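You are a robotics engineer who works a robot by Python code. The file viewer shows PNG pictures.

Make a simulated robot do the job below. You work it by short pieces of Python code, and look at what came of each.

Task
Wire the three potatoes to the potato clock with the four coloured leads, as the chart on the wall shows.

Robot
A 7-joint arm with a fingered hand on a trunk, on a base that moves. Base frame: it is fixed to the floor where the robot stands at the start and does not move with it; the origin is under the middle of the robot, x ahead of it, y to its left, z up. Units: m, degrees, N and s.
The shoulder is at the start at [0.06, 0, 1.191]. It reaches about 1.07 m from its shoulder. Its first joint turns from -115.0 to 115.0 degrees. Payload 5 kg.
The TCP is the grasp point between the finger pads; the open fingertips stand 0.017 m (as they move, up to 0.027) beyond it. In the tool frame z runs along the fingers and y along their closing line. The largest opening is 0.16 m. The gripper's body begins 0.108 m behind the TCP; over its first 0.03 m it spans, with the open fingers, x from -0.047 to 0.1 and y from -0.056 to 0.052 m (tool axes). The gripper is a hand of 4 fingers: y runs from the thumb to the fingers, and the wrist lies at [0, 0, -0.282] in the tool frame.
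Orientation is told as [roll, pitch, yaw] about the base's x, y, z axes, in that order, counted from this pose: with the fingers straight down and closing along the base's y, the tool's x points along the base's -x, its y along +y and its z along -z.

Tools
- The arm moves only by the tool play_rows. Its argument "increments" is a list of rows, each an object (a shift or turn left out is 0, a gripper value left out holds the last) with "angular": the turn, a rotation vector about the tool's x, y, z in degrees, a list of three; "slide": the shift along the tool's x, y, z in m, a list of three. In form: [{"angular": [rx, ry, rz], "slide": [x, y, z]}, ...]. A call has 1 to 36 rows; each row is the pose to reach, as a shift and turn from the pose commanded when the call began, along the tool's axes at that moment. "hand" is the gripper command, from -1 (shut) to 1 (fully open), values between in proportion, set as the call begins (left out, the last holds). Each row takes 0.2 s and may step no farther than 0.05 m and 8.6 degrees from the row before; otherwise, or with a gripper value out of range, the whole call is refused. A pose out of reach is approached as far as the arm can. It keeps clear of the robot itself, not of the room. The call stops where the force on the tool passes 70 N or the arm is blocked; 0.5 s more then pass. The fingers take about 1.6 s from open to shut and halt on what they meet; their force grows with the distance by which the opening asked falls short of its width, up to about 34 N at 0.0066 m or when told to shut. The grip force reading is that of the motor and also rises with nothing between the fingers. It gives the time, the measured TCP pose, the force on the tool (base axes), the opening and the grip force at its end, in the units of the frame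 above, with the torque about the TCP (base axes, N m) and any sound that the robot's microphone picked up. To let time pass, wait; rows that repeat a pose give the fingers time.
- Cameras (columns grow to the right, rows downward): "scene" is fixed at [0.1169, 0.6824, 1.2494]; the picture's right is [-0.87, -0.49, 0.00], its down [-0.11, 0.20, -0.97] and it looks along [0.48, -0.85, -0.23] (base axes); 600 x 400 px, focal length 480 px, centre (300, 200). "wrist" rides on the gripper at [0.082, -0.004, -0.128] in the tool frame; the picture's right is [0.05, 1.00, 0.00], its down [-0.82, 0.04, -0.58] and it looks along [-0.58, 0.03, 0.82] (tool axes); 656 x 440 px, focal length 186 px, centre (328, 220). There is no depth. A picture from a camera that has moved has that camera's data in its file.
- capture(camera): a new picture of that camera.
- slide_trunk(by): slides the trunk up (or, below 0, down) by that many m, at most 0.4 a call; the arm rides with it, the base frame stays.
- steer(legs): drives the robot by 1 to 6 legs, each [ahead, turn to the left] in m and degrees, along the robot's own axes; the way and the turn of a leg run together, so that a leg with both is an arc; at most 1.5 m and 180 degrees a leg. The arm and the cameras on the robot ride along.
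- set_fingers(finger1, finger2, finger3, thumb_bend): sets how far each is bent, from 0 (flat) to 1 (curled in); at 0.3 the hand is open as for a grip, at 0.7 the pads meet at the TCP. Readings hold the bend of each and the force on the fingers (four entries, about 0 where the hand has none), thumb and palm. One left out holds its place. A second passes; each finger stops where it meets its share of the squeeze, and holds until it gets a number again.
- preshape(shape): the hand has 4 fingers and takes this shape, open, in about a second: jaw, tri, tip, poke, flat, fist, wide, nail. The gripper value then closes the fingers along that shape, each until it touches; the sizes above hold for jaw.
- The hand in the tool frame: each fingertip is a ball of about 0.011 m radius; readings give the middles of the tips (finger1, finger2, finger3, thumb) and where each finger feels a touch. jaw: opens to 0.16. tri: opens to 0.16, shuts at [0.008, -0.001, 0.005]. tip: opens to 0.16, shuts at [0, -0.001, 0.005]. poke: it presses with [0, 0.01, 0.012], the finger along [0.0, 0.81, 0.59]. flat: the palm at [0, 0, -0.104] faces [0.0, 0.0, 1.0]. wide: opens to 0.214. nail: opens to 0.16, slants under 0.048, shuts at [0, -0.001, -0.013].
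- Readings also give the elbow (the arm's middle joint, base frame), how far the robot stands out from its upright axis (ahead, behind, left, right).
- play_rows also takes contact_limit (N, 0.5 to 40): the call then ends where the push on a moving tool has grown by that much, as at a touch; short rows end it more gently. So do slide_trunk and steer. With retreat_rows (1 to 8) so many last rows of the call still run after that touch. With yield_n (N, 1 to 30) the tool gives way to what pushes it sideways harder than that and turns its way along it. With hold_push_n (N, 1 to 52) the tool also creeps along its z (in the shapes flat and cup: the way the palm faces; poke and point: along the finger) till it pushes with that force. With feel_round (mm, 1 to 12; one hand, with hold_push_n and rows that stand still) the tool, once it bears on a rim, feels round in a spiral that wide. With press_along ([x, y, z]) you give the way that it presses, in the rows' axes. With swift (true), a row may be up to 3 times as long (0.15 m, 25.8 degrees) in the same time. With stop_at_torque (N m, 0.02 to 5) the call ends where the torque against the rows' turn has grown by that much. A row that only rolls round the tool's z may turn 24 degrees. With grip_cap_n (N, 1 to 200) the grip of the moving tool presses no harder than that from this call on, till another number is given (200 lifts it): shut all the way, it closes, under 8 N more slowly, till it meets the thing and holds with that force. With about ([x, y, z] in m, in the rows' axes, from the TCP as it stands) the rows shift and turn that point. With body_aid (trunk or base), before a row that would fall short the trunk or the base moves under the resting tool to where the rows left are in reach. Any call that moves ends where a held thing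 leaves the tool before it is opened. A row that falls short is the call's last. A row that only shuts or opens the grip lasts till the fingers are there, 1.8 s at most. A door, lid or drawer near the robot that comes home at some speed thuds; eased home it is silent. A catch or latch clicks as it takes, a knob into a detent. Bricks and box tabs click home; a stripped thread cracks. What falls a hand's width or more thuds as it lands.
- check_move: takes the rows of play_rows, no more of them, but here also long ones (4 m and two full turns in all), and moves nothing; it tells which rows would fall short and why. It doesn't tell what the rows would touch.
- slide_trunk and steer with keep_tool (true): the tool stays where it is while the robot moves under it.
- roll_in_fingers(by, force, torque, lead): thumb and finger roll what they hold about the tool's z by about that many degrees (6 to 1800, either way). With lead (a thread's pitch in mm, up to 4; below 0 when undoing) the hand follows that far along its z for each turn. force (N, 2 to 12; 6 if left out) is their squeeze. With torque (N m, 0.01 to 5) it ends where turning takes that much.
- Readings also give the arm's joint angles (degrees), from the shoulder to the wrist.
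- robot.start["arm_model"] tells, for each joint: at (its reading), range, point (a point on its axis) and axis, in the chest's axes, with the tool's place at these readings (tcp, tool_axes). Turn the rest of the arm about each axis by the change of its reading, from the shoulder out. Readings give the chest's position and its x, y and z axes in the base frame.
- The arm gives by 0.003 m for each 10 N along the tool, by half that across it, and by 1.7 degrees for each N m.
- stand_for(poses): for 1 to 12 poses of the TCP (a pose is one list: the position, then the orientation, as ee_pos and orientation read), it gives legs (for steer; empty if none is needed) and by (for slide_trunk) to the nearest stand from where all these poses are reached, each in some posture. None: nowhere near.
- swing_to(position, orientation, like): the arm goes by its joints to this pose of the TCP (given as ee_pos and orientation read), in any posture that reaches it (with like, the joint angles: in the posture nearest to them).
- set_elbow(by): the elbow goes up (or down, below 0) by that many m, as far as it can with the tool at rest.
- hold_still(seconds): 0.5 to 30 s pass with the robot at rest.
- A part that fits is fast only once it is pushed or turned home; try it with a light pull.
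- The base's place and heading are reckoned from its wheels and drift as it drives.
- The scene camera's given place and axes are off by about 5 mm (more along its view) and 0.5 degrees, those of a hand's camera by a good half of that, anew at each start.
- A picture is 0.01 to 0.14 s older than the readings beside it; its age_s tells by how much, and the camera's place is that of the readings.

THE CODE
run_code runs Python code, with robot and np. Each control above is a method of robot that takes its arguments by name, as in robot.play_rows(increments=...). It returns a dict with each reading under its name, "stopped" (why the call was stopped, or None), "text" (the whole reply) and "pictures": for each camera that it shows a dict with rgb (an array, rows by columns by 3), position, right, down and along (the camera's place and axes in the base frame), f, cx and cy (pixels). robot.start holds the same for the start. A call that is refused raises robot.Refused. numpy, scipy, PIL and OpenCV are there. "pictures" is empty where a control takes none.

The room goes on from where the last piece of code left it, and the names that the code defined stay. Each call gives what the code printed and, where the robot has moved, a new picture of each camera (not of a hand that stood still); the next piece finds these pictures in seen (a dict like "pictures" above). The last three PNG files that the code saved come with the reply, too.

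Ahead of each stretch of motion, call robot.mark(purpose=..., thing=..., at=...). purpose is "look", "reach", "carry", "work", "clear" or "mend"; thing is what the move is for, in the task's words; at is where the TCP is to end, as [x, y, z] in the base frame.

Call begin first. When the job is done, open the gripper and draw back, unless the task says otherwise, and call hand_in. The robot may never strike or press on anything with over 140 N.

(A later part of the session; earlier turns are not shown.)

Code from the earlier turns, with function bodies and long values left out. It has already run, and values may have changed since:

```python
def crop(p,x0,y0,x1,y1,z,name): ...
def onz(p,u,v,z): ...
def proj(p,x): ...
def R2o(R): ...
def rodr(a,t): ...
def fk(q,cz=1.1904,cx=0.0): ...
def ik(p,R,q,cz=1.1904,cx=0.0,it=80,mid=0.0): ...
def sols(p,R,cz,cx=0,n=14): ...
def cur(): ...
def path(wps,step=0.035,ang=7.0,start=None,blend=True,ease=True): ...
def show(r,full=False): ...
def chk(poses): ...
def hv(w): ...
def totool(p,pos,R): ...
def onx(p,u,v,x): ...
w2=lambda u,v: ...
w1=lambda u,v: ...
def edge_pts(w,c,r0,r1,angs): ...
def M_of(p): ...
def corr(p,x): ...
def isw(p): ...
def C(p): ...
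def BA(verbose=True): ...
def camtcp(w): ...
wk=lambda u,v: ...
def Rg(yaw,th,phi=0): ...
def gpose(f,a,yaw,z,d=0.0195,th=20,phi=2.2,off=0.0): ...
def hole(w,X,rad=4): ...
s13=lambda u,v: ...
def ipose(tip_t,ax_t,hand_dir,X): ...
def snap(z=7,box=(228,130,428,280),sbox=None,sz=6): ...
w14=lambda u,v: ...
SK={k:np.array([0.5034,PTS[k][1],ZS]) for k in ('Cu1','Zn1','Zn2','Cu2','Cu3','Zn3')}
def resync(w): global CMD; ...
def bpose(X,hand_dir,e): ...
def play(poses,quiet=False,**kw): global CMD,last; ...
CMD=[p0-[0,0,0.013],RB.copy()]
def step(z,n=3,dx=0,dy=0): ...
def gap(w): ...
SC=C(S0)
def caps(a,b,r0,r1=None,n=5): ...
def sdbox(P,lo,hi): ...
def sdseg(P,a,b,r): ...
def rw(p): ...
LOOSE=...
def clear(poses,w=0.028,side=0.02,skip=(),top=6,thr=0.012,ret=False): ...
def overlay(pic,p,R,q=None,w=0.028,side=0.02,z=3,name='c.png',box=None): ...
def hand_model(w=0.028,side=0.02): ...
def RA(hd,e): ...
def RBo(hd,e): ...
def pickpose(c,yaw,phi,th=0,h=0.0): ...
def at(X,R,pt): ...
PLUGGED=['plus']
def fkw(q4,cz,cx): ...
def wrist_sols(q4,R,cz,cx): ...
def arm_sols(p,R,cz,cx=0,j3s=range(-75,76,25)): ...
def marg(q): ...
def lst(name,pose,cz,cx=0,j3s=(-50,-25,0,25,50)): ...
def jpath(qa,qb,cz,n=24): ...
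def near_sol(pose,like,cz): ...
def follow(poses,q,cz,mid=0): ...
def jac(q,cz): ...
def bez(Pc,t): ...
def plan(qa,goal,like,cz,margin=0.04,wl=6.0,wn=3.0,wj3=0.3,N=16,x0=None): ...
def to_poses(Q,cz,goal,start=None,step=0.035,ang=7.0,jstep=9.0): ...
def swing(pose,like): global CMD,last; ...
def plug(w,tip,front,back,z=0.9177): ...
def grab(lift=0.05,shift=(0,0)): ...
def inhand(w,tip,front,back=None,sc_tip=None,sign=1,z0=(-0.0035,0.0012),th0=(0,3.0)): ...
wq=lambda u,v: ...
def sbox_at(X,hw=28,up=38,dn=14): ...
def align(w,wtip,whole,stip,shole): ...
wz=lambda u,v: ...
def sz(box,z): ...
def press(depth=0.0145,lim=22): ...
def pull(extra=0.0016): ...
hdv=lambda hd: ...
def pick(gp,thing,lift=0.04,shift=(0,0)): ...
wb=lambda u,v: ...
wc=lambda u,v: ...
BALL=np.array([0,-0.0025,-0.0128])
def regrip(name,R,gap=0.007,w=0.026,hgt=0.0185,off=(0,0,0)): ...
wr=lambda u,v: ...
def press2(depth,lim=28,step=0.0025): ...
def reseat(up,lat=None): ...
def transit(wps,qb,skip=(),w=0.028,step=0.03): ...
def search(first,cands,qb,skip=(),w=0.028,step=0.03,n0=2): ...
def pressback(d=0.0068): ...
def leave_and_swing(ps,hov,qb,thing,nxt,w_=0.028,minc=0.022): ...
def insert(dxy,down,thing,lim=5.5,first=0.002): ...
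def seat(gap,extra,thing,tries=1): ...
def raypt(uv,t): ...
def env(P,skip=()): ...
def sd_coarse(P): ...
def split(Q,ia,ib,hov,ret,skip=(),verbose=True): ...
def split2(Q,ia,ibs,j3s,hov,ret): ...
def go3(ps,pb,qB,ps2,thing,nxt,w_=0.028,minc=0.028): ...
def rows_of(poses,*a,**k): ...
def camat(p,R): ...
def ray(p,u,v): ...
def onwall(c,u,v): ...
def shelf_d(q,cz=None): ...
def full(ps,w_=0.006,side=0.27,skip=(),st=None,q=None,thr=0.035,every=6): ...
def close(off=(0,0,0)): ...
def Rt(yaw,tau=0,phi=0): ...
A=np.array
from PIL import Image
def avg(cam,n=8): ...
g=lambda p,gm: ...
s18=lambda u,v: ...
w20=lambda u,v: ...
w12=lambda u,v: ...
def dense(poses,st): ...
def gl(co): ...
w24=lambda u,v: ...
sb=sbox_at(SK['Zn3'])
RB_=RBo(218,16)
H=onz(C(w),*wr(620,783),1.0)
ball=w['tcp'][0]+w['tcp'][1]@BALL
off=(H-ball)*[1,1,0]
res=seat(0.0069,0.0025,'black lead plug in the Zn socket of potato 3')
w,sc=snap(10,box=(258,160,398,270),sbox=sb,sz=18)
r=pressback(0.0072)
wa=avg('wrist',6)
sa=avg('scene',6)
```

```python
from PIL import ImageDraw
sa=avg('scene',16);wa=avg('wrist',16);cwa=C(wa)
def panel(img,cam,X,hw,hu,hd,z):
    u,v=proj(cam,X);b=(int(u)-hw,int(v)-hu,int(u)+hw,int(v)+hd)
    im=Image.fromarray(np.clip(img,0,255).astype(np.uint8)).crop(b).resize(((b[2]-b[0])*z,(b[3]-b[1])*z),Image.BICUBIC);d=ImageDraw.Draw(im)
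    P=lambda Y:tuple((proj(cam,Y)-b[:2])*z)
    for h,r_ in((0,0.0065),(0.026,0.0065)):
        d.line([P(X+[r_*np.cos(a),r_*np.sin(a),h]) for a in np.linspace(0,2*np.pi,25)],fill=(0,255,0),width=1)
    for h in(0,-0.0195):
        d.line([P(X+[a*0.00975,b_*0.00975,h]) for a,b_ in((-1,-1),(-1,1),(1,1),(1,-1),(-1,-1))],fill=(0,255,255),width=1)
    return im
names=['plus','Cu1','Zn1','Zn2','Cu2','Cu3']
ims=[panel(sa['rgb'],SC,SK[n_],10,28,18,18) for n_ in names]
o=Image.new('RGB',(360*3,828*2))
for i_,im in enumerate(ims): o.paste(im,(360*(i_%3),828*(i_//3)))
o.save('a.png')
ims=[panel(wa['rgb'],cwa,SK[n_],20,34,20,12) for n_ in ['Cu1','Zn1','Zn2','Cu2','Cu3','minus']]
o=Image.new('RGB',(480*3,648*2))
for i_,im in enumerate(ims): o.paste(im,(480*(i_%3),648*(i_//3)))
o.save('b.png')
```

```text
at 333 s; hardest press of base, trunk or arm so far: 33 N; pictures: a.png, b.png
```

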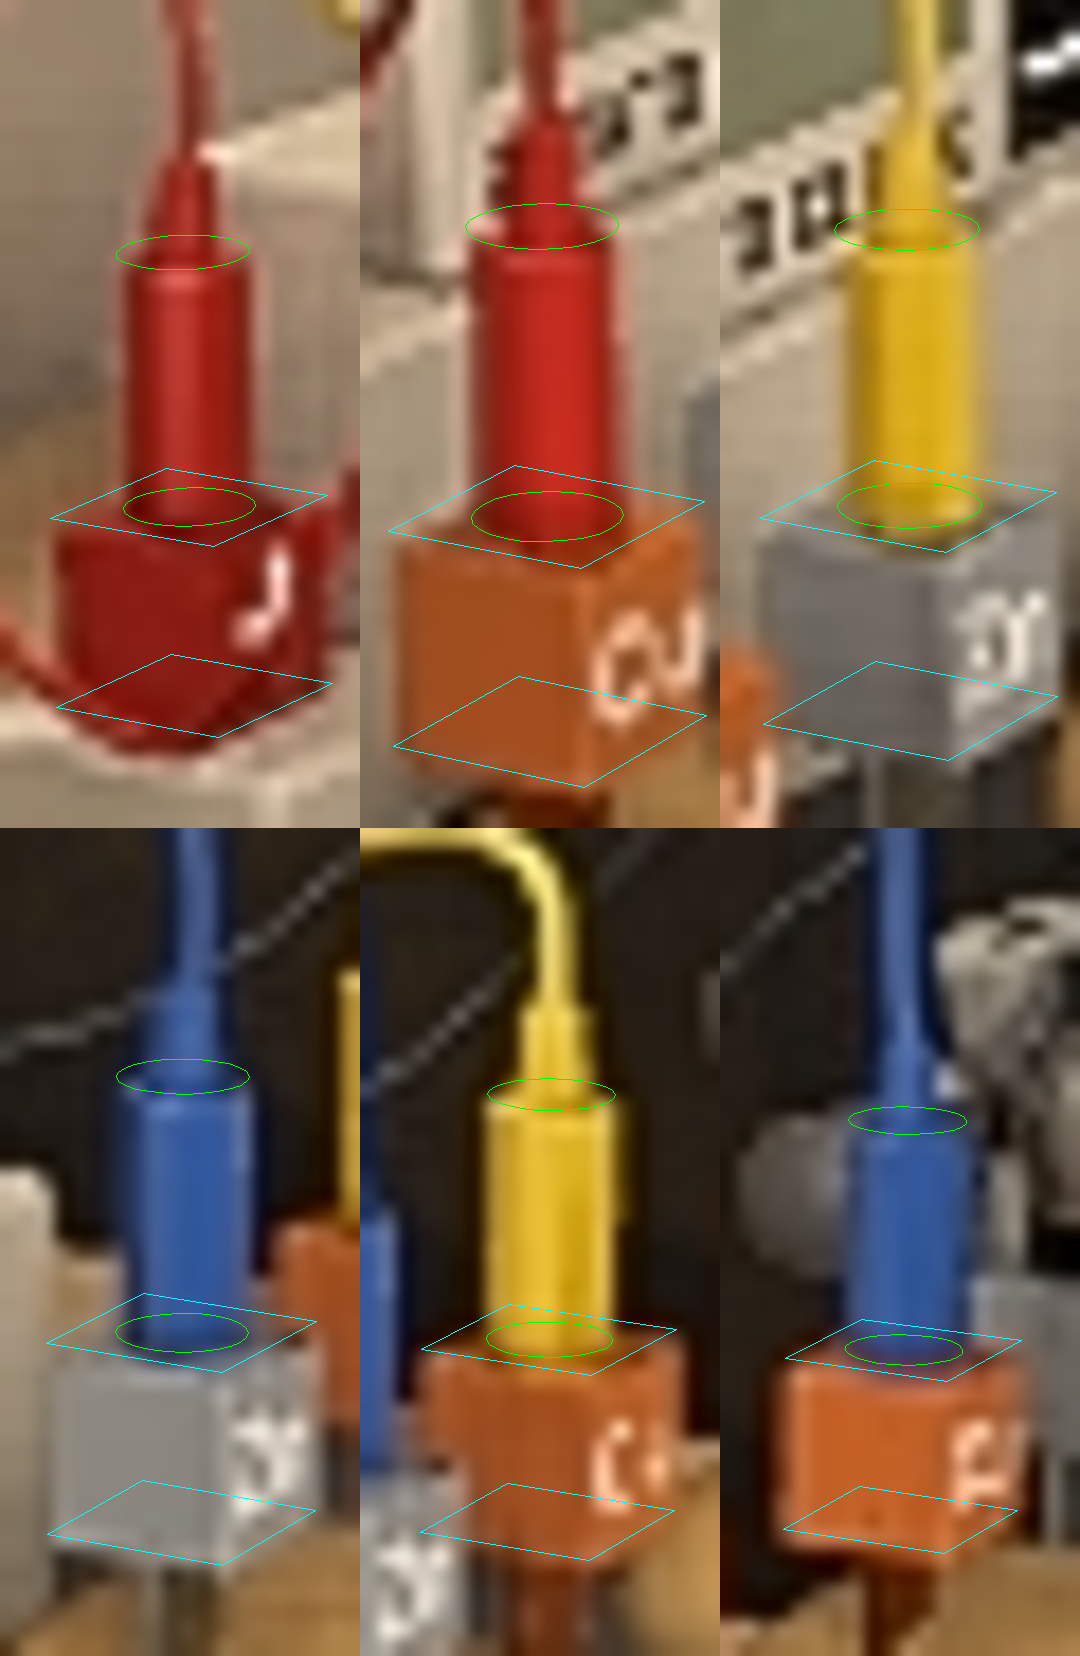

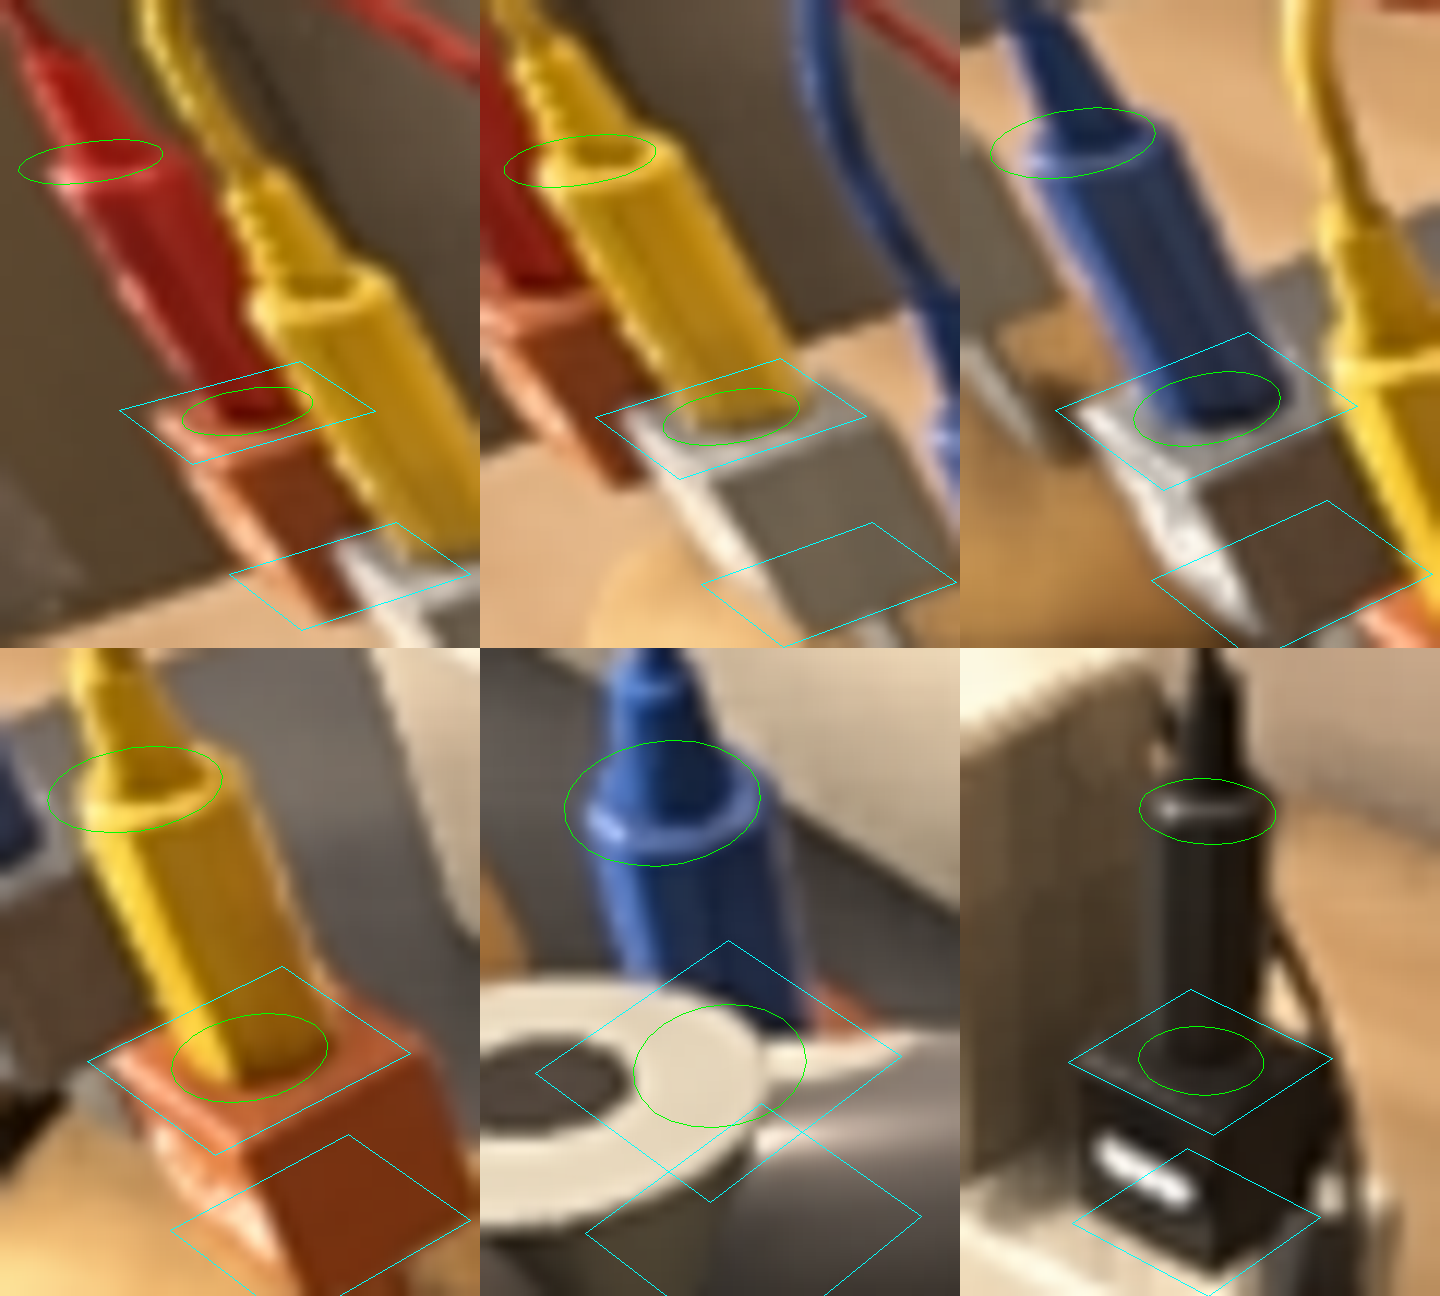

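```python
from scipy.ndimage import map_coordinates
import matplotlib;matplotlib.use('Agg')
```

```text
Traceback (most recent call last):
  File "code189", line 2, in <module>
    import matplotlib;matplotlib.use('Agg')
    ^^^^^^^^^^^^^^^^^
ModuleNotFoundError: No module named 'matplotlib'
at 333 s; hardest press of base, trunk or arm so far: 33 N; pictures: none, as the robot has not moved
```

```python
from scipy.ndimage import map_coordinates
def rect(img,cam,X,hw=0.016,z0=-0.028,z1=0.046,res=0.00006,push=0.0):
    n=cam['position']-X;n[2]=0;n/=np.linalg.norm(n);rt=np.cross([0,0,1],n)
    xs=np.arange(-hw,hw,res);zs=np.arange(z1,z0,-res)
    P=X+push*n+xs[None,:,None]*rt+zs[:,None,None]*np.array([0,0,1.0]);d=P-cam['position'];zz=d@cam['along']
    u=cam['cx']+cam['f']*(d@cam['right'])/zz-0.5;v=cam['cy']+cam['f']*(d@cam['down'])/zz-0.5
    return np.stack([map_coordinates(img[...,c],[v,u],order=3) for c in range(3)],-1),zs,xs
row=['Cu1','Zn1','Zn2','Cu2','Cu3']
RR=[rect(sa['rgb'],SC,SK[n_],push=0.006,res=0.0001) for n_ in row]
im=Image.fromarray(np.clip(np.hstack([a[0] for a in RR]),0,255).astype(np.uint8));d=ImageDraw.Draw(im)
for z_ in (0.037,0.025,0.0,-0.022): 
    y_=(0.046-z_)/0.0001;d.line([(0,y_),(im.width,y_)],fill=(0,255,0))
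im.save('a.png')
for n_,(a,zs,xs) in zip(row,RR):
    c=a[:,(abs(xs-0.0003)<0.003)].mean(1).sum(1);m=(zs>0.021)&(zs<0.029)
    print(n_,'highlight z mm',round(zs[m][np.argmax(c[m])]*1000,2),np.round(c[m][::8]))
```

```text
Cu1 highlight z mm 24.7 [233. 234. 214. 204. 248. 305. 300. 257. 242. 253.]
Zn1 highlight z mm 24.6 [427. 419. 374. 349. 395. 456. 459. 426. 411. 418.]
Zn2 highlight z mm 24.3 [305. 301. 266. 243. 277. 339. 362. 333. 301. 295.]
Cu2 highlight z mm 24.1 [466. 454. 415. 382. 401. 459. 498. 485. 455. 444.]
Cu3 highlight z mm 24.7 [290. 278. 269. 277. 298. 316. 314. 299. 289. 289.]
at 333 s; hardest press of base, trunk or arm so far: 33 N; pictures: a.png
```

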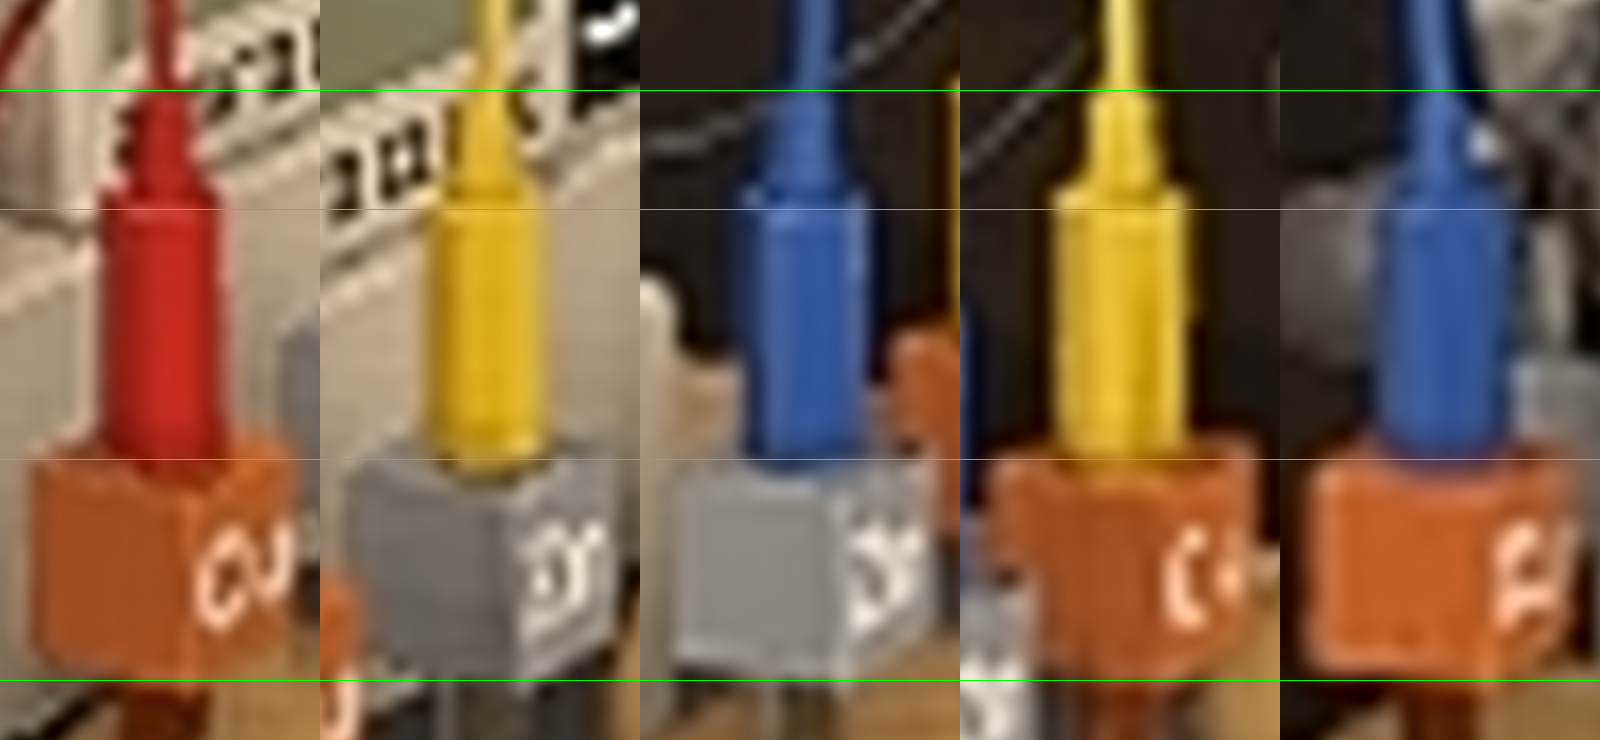

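```python
PLUGGED.append('Zn3');LOOSE.clear()
p0=CMD[0]+[0,0,0.0035];R_=CMD[1].copy()
end=(p0+0.11*hdv(212)+[0,0,0.05],R_)
ps=[(p0,R_)]*2+path([(p0+0.035*hdv(218)+[0,0,0.010],R_),end],step=0.025,start=(p0,R_))
full([(p+[0.001,0,0.003],R) for p,R in ps],0.04,thr=0.03)
res=robot.check_move(increments=rows_of(ps))['text'];print(res)
```

```text
thumbtip/pCu3 12mm@0  thumbtip/pZn3 13mm@0  thumbtip/cCu3 13mm@0  thumbtip/cZn3 13mm@0  f2tip/pZn3 14mm@0  f2tip/cZn3 14mm@0  thumb/pCu3 22mm@0
8 rows; ok True shelf mm [440, 444, 448, 452, 456, 460, 463, 467, 471, 475, 479] min 440
   [89,76,32,109,40,54,-87] [89,75,32,109,38,55,-87] [90,74,31,109,37,56,-87] [91,73,31,109,36,58,-87] [92,72,30,110,35,59,-87] [93,71,30,110,34,60,-87] [94,70,30,110,33,61,-87] [95,69,29,111,32,62,-86] [96,68,29,111,31,64,-86] [96,67,29,111,29,65,-86] [97,67,28,111,28,66,-86] [97,67,28,111,28,66,-86]
every row is in reach
fingertips at the last pose, as now bent (base frame): [[0.489, -0.332, 1.092], [0.417, -0.278, 1.068], [0.475, -0.338, 1.034], [0.398, -0.256, 1.068]]
at 333 s; hardest press of base, trunk or arm so far: 33 N; pictures: scene, wrist
```

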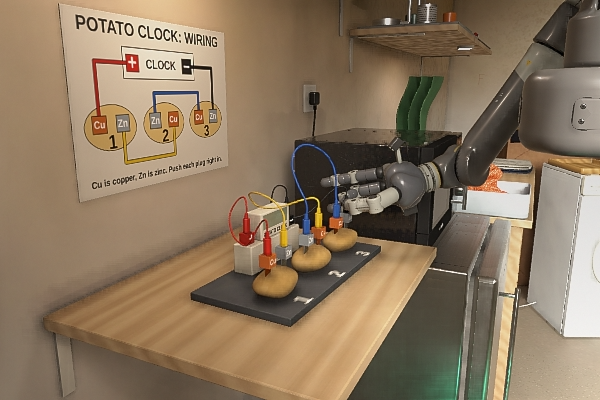

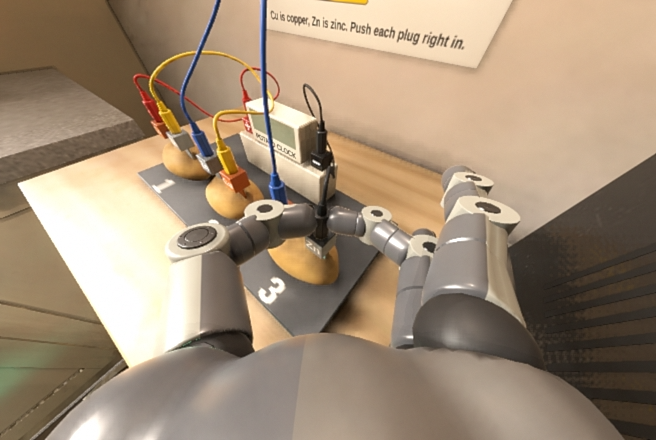

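```python
robot.mark(purpose='clear',thing='black lead plug in the Zn socket of potato 3',at=[float(v) for v in end[0]])
r=play(ps,hand=hv(0.04))
wa=avg('wrist',8);sa=avg('scene',8)
crop(wa,170,70,370,250,7,'a.png');crop(sa,220,135,370,300,8,'b.png')
```

```text
stopped: None
clock 334.5; ee_pos [0.4194, -0.2616, 1.0638]; orientation [-0.4, 74.2, -142.4]; wrist_force [-0.5, -0.6, 0.4]; moment [-0.01, -0.01, 0.02]; gripper_width 0.0392; grasp_force 0.0; bend [0.02, 0.64, 0.02, 0.5]; finger forces [0.1, 0.1, 0.0, 0.0, 0.0, 0.1]; fingertips [[0.0301, 0.1244, -0.0145], [0.0003, 0.0308, -0.0119], [-0.0294, 0.1231, -0.0133], [-0.0009, -0.0325, -0.0143]]; joint angles [97.2, 66.9, 28.3, 110.9, 28.0, 66.4, -86.1]
   joints allow a turn about the tool's z of [330.0, -110.0]
   hardest press of base, trunk or arm so far 33 N
   stops so far 1
at 335 s; hardest press of base, trunk or arm so far: 33 N; pictures: scene, wrist, a.png, b.png
```

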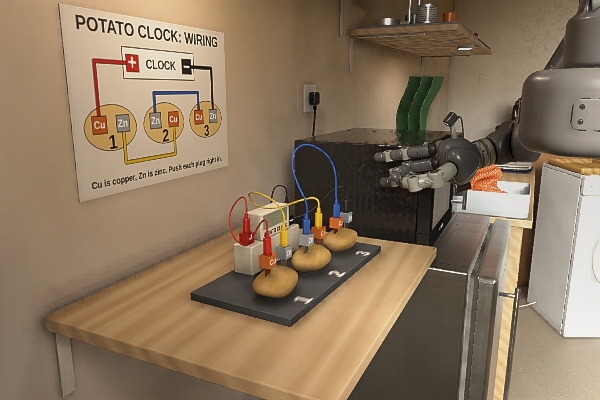

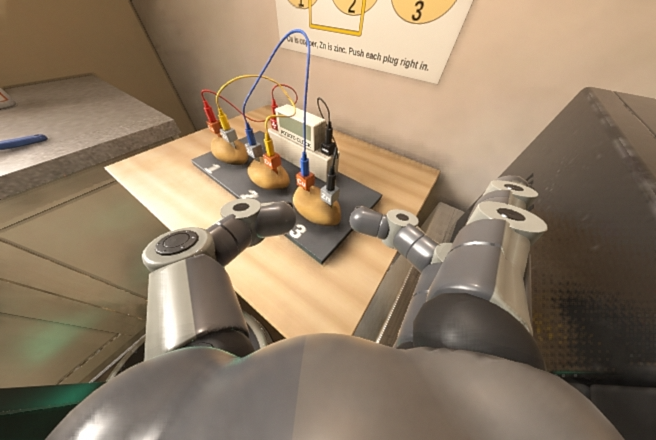

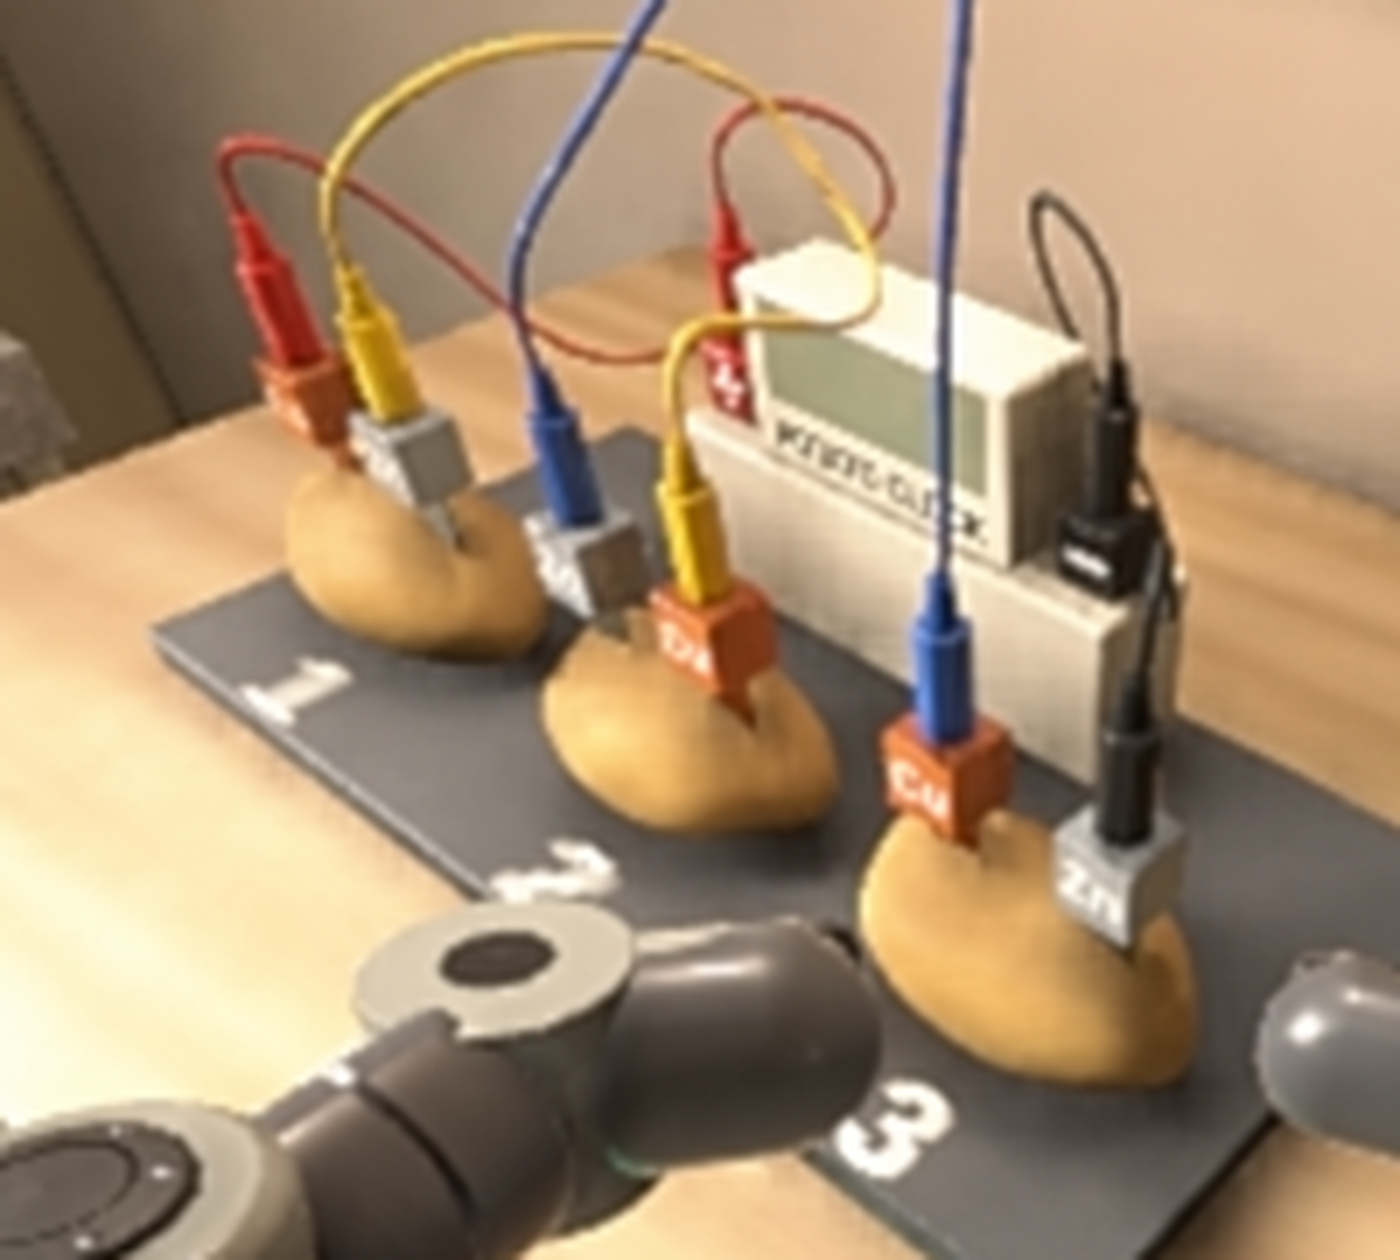

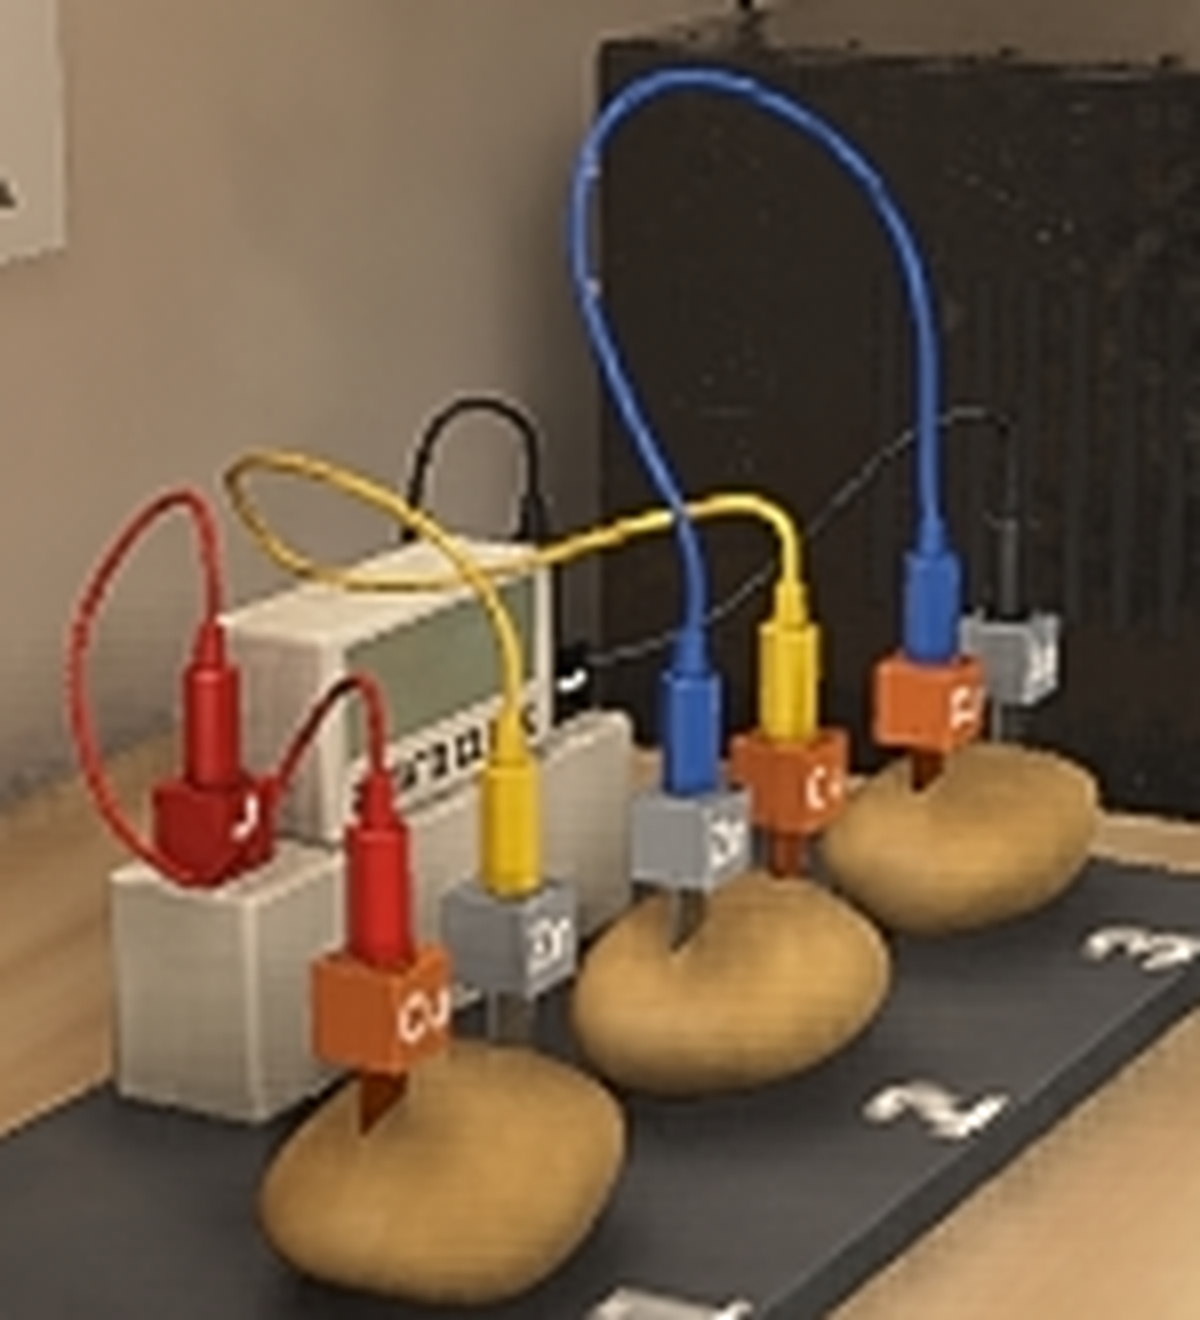

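```python
robot.mark(purpose='look',thing='potato clock and its leads',at=[float(v) for v in CMD[0]])
r=robot.hold_still(seconds=2);print(r.get('heard'),r['stopped'])
wa=avg('wrist',12);sa=avg('scene',12);cwa=C(wa)
crop(sa,50,0,240,210,6,'a.png')
gm=lambda im:np.clip(255*(im/255)**0.6*1.1,0,255)
top=[rect(gm(sa['rgb']),SC,SK[n_],push=0.006,res=0.0001)[0] for n_ in ['plus','Cu1','Cu3','Zn3']]
bot=[rect(gm(wa['rgb']),cwa,SK[n_],push=0.006,res=0.0001)[0] for n_ in ['minus','Cu2','Cu3','Zn3']]
im=Image.fromarray(np.clip(np.vstack([np.hstack(top),np.hstack(bot)]),0,255).astype(np.uint8));d=ImageDraw.Draw(im)
for k_ in (0,1):
    for z_ in (0.025,0.0):
        y_=(0.046-z_)/0.0001+k_*top[0].shape[0];d.line([(0,y_),(im.width,y_)],fill=(0,255,0))
im.save('b.png');crop(wa,260,90,345,165,12,'c.png')
```

```text
None None
at 337 s; hardest press of base, trunk or arm so far: 33 N; pictures: scene, wrist, a.png, b.png, c.png
```

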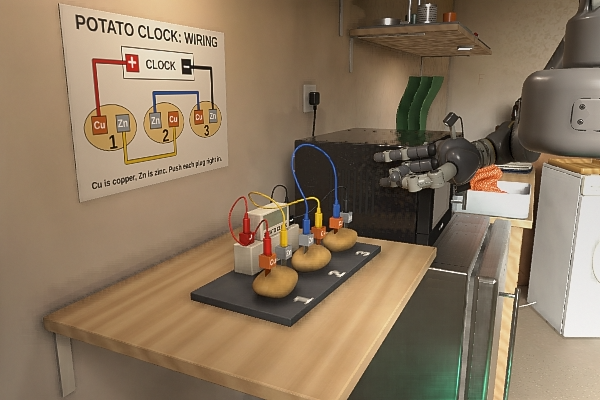

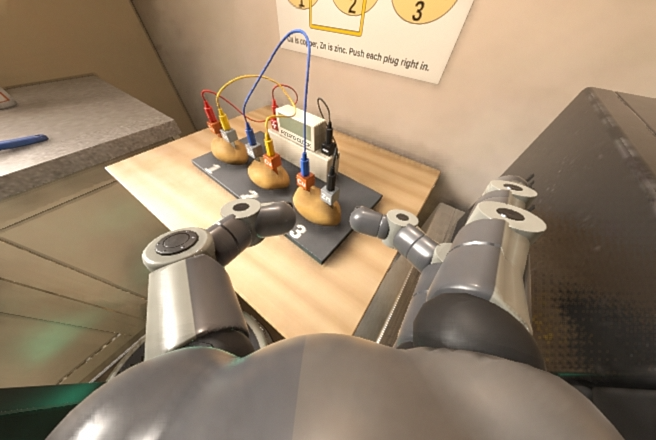

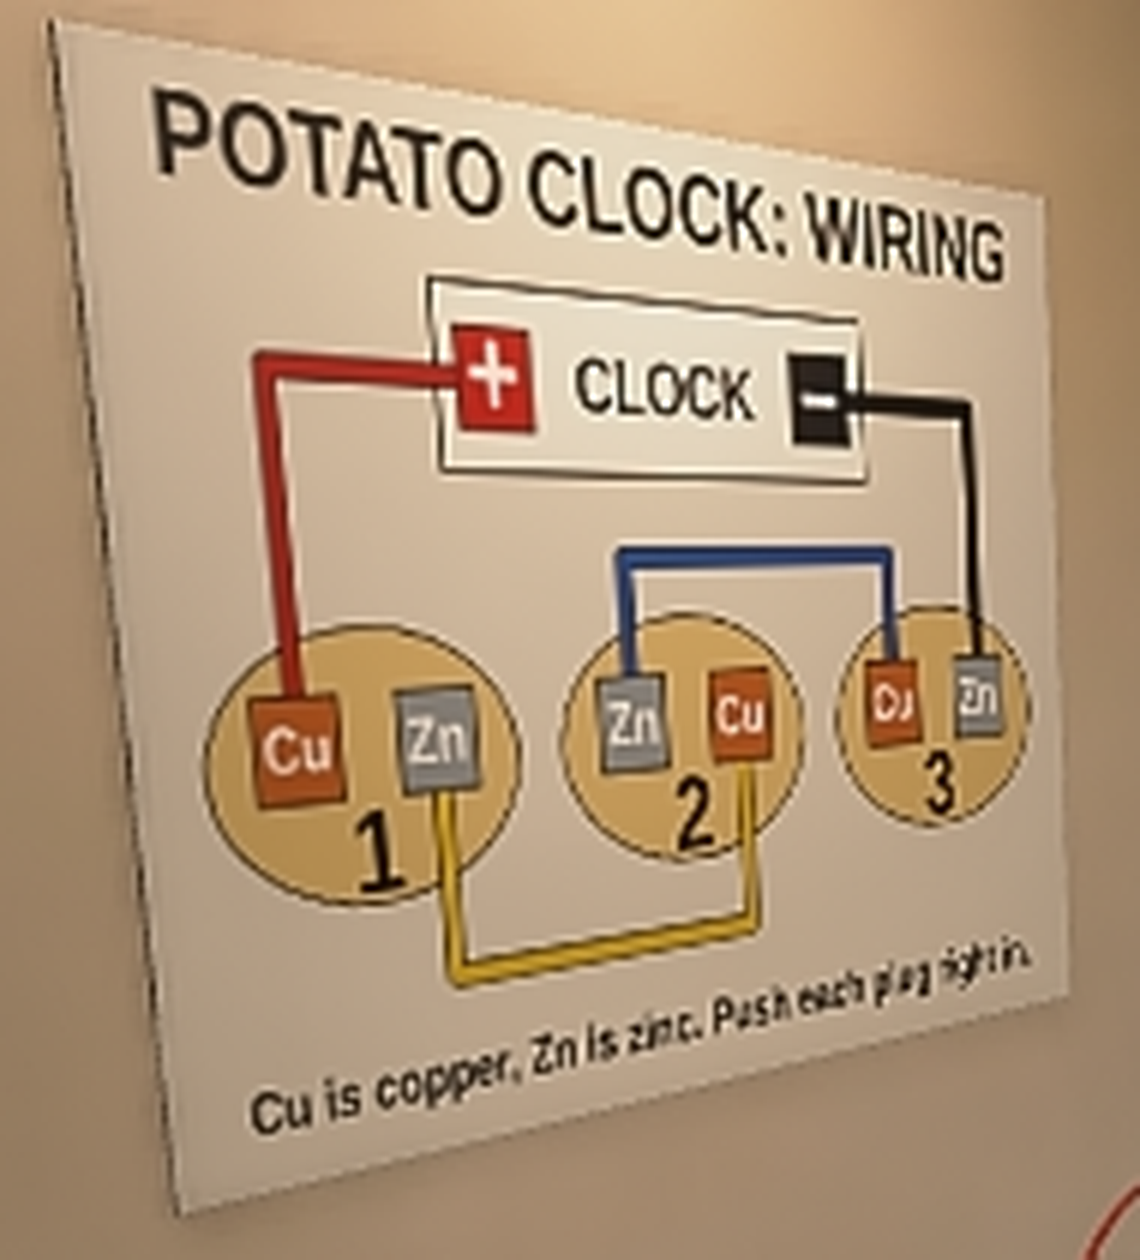

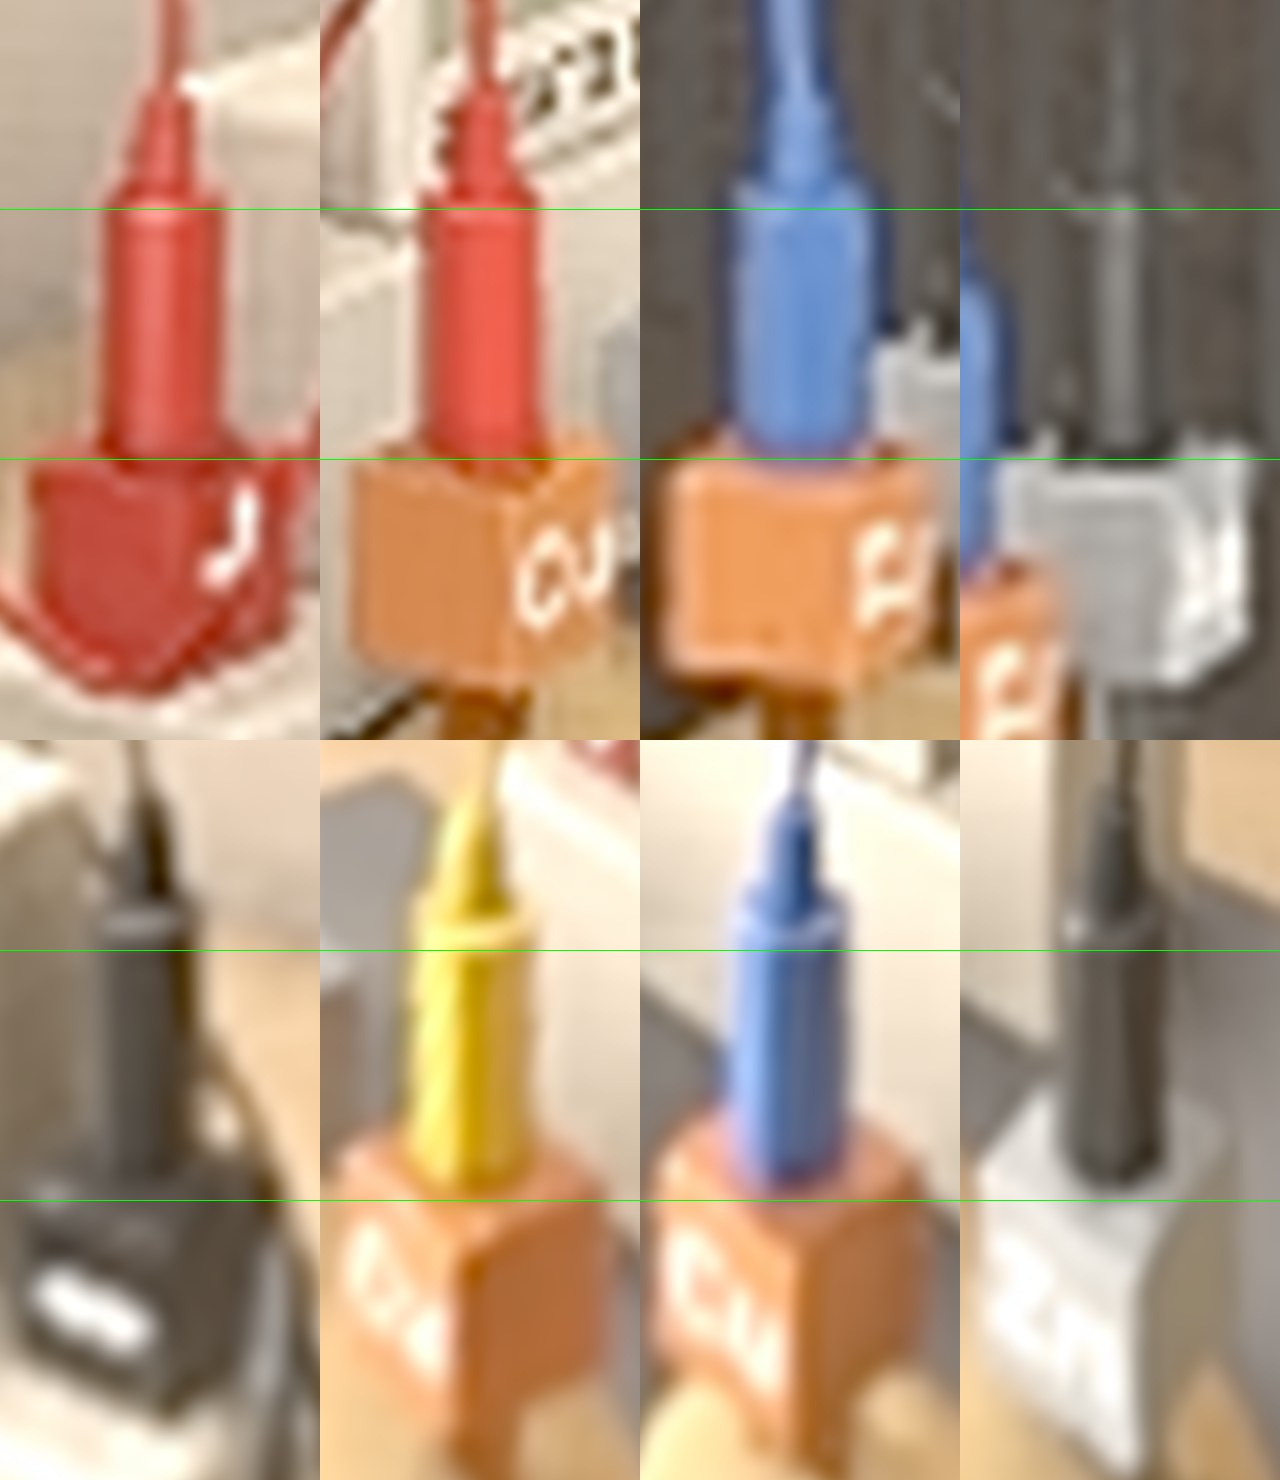

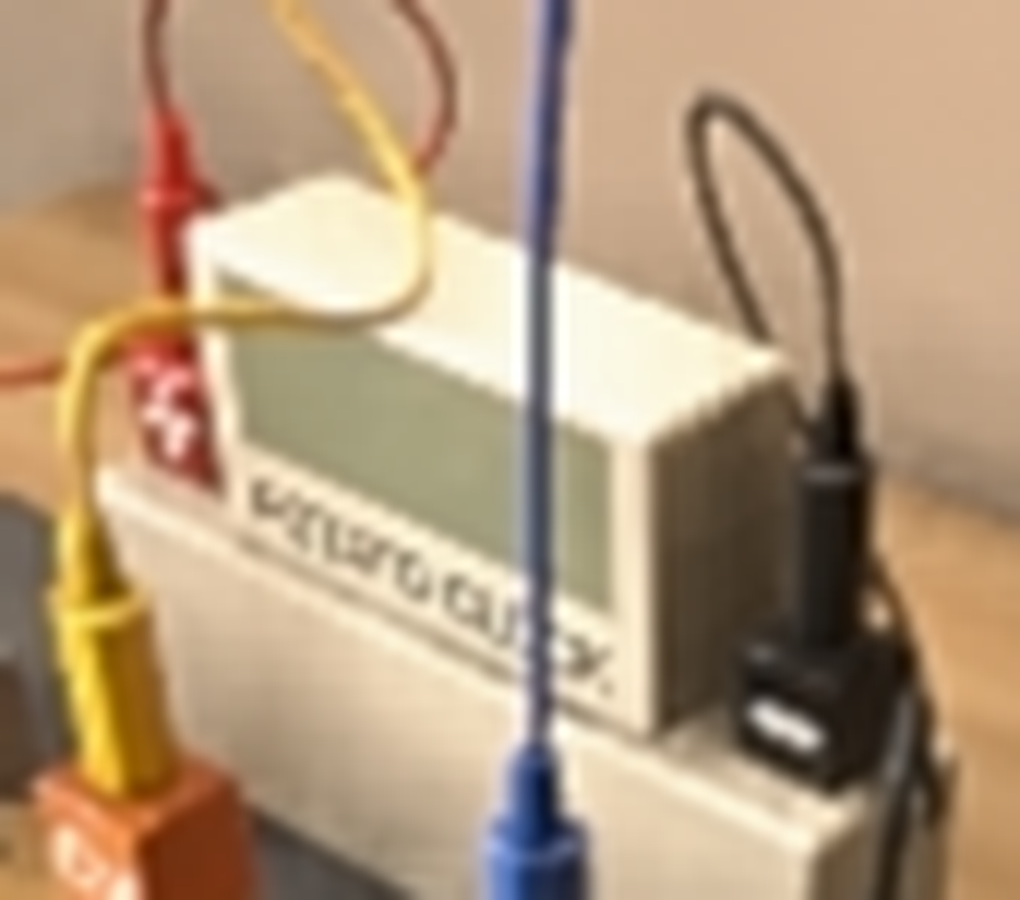

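```python
Xm=A([0.5988,-0.1290,1.0])
L_=[('plus',SK['plus']),('minus',Xm),('Cu2',SK['Cu2']),('Zn3',A([0.5030,-0.2078,1.0]))]
top=[rect(gm(sa['rgb']),SC,X_,push=0.0,res=0.0001,z0=-0.03,z1=0.05)[0] for _,X_ in L_]
bot=[rect(gm(wa['rgb']),cwa,X_,push=0.0,res=0.0001,z0=-0.03,z1=0.05)[0] for _,X_ in L_]
im=Image.fromarray(np.clip(np.vstack([np.hstack(top),np.hstack(bot)]),0,255).astype(np.uint8));d=ImageDraw.Draw(im)
for k_ in (0,1):
    for z_ in (0.036,0.025,0.0,-0.01):
        y_=(0.05-z_)/0.0001+k_*top[0].shape[0];d.line([(0,y_),(im.width,y_)],fill=(0,255,0))
im.save('b.png')
```

```text
at 337 s; hardest press of base, trunk or arm so far: 33 N; pictures: b.png
```

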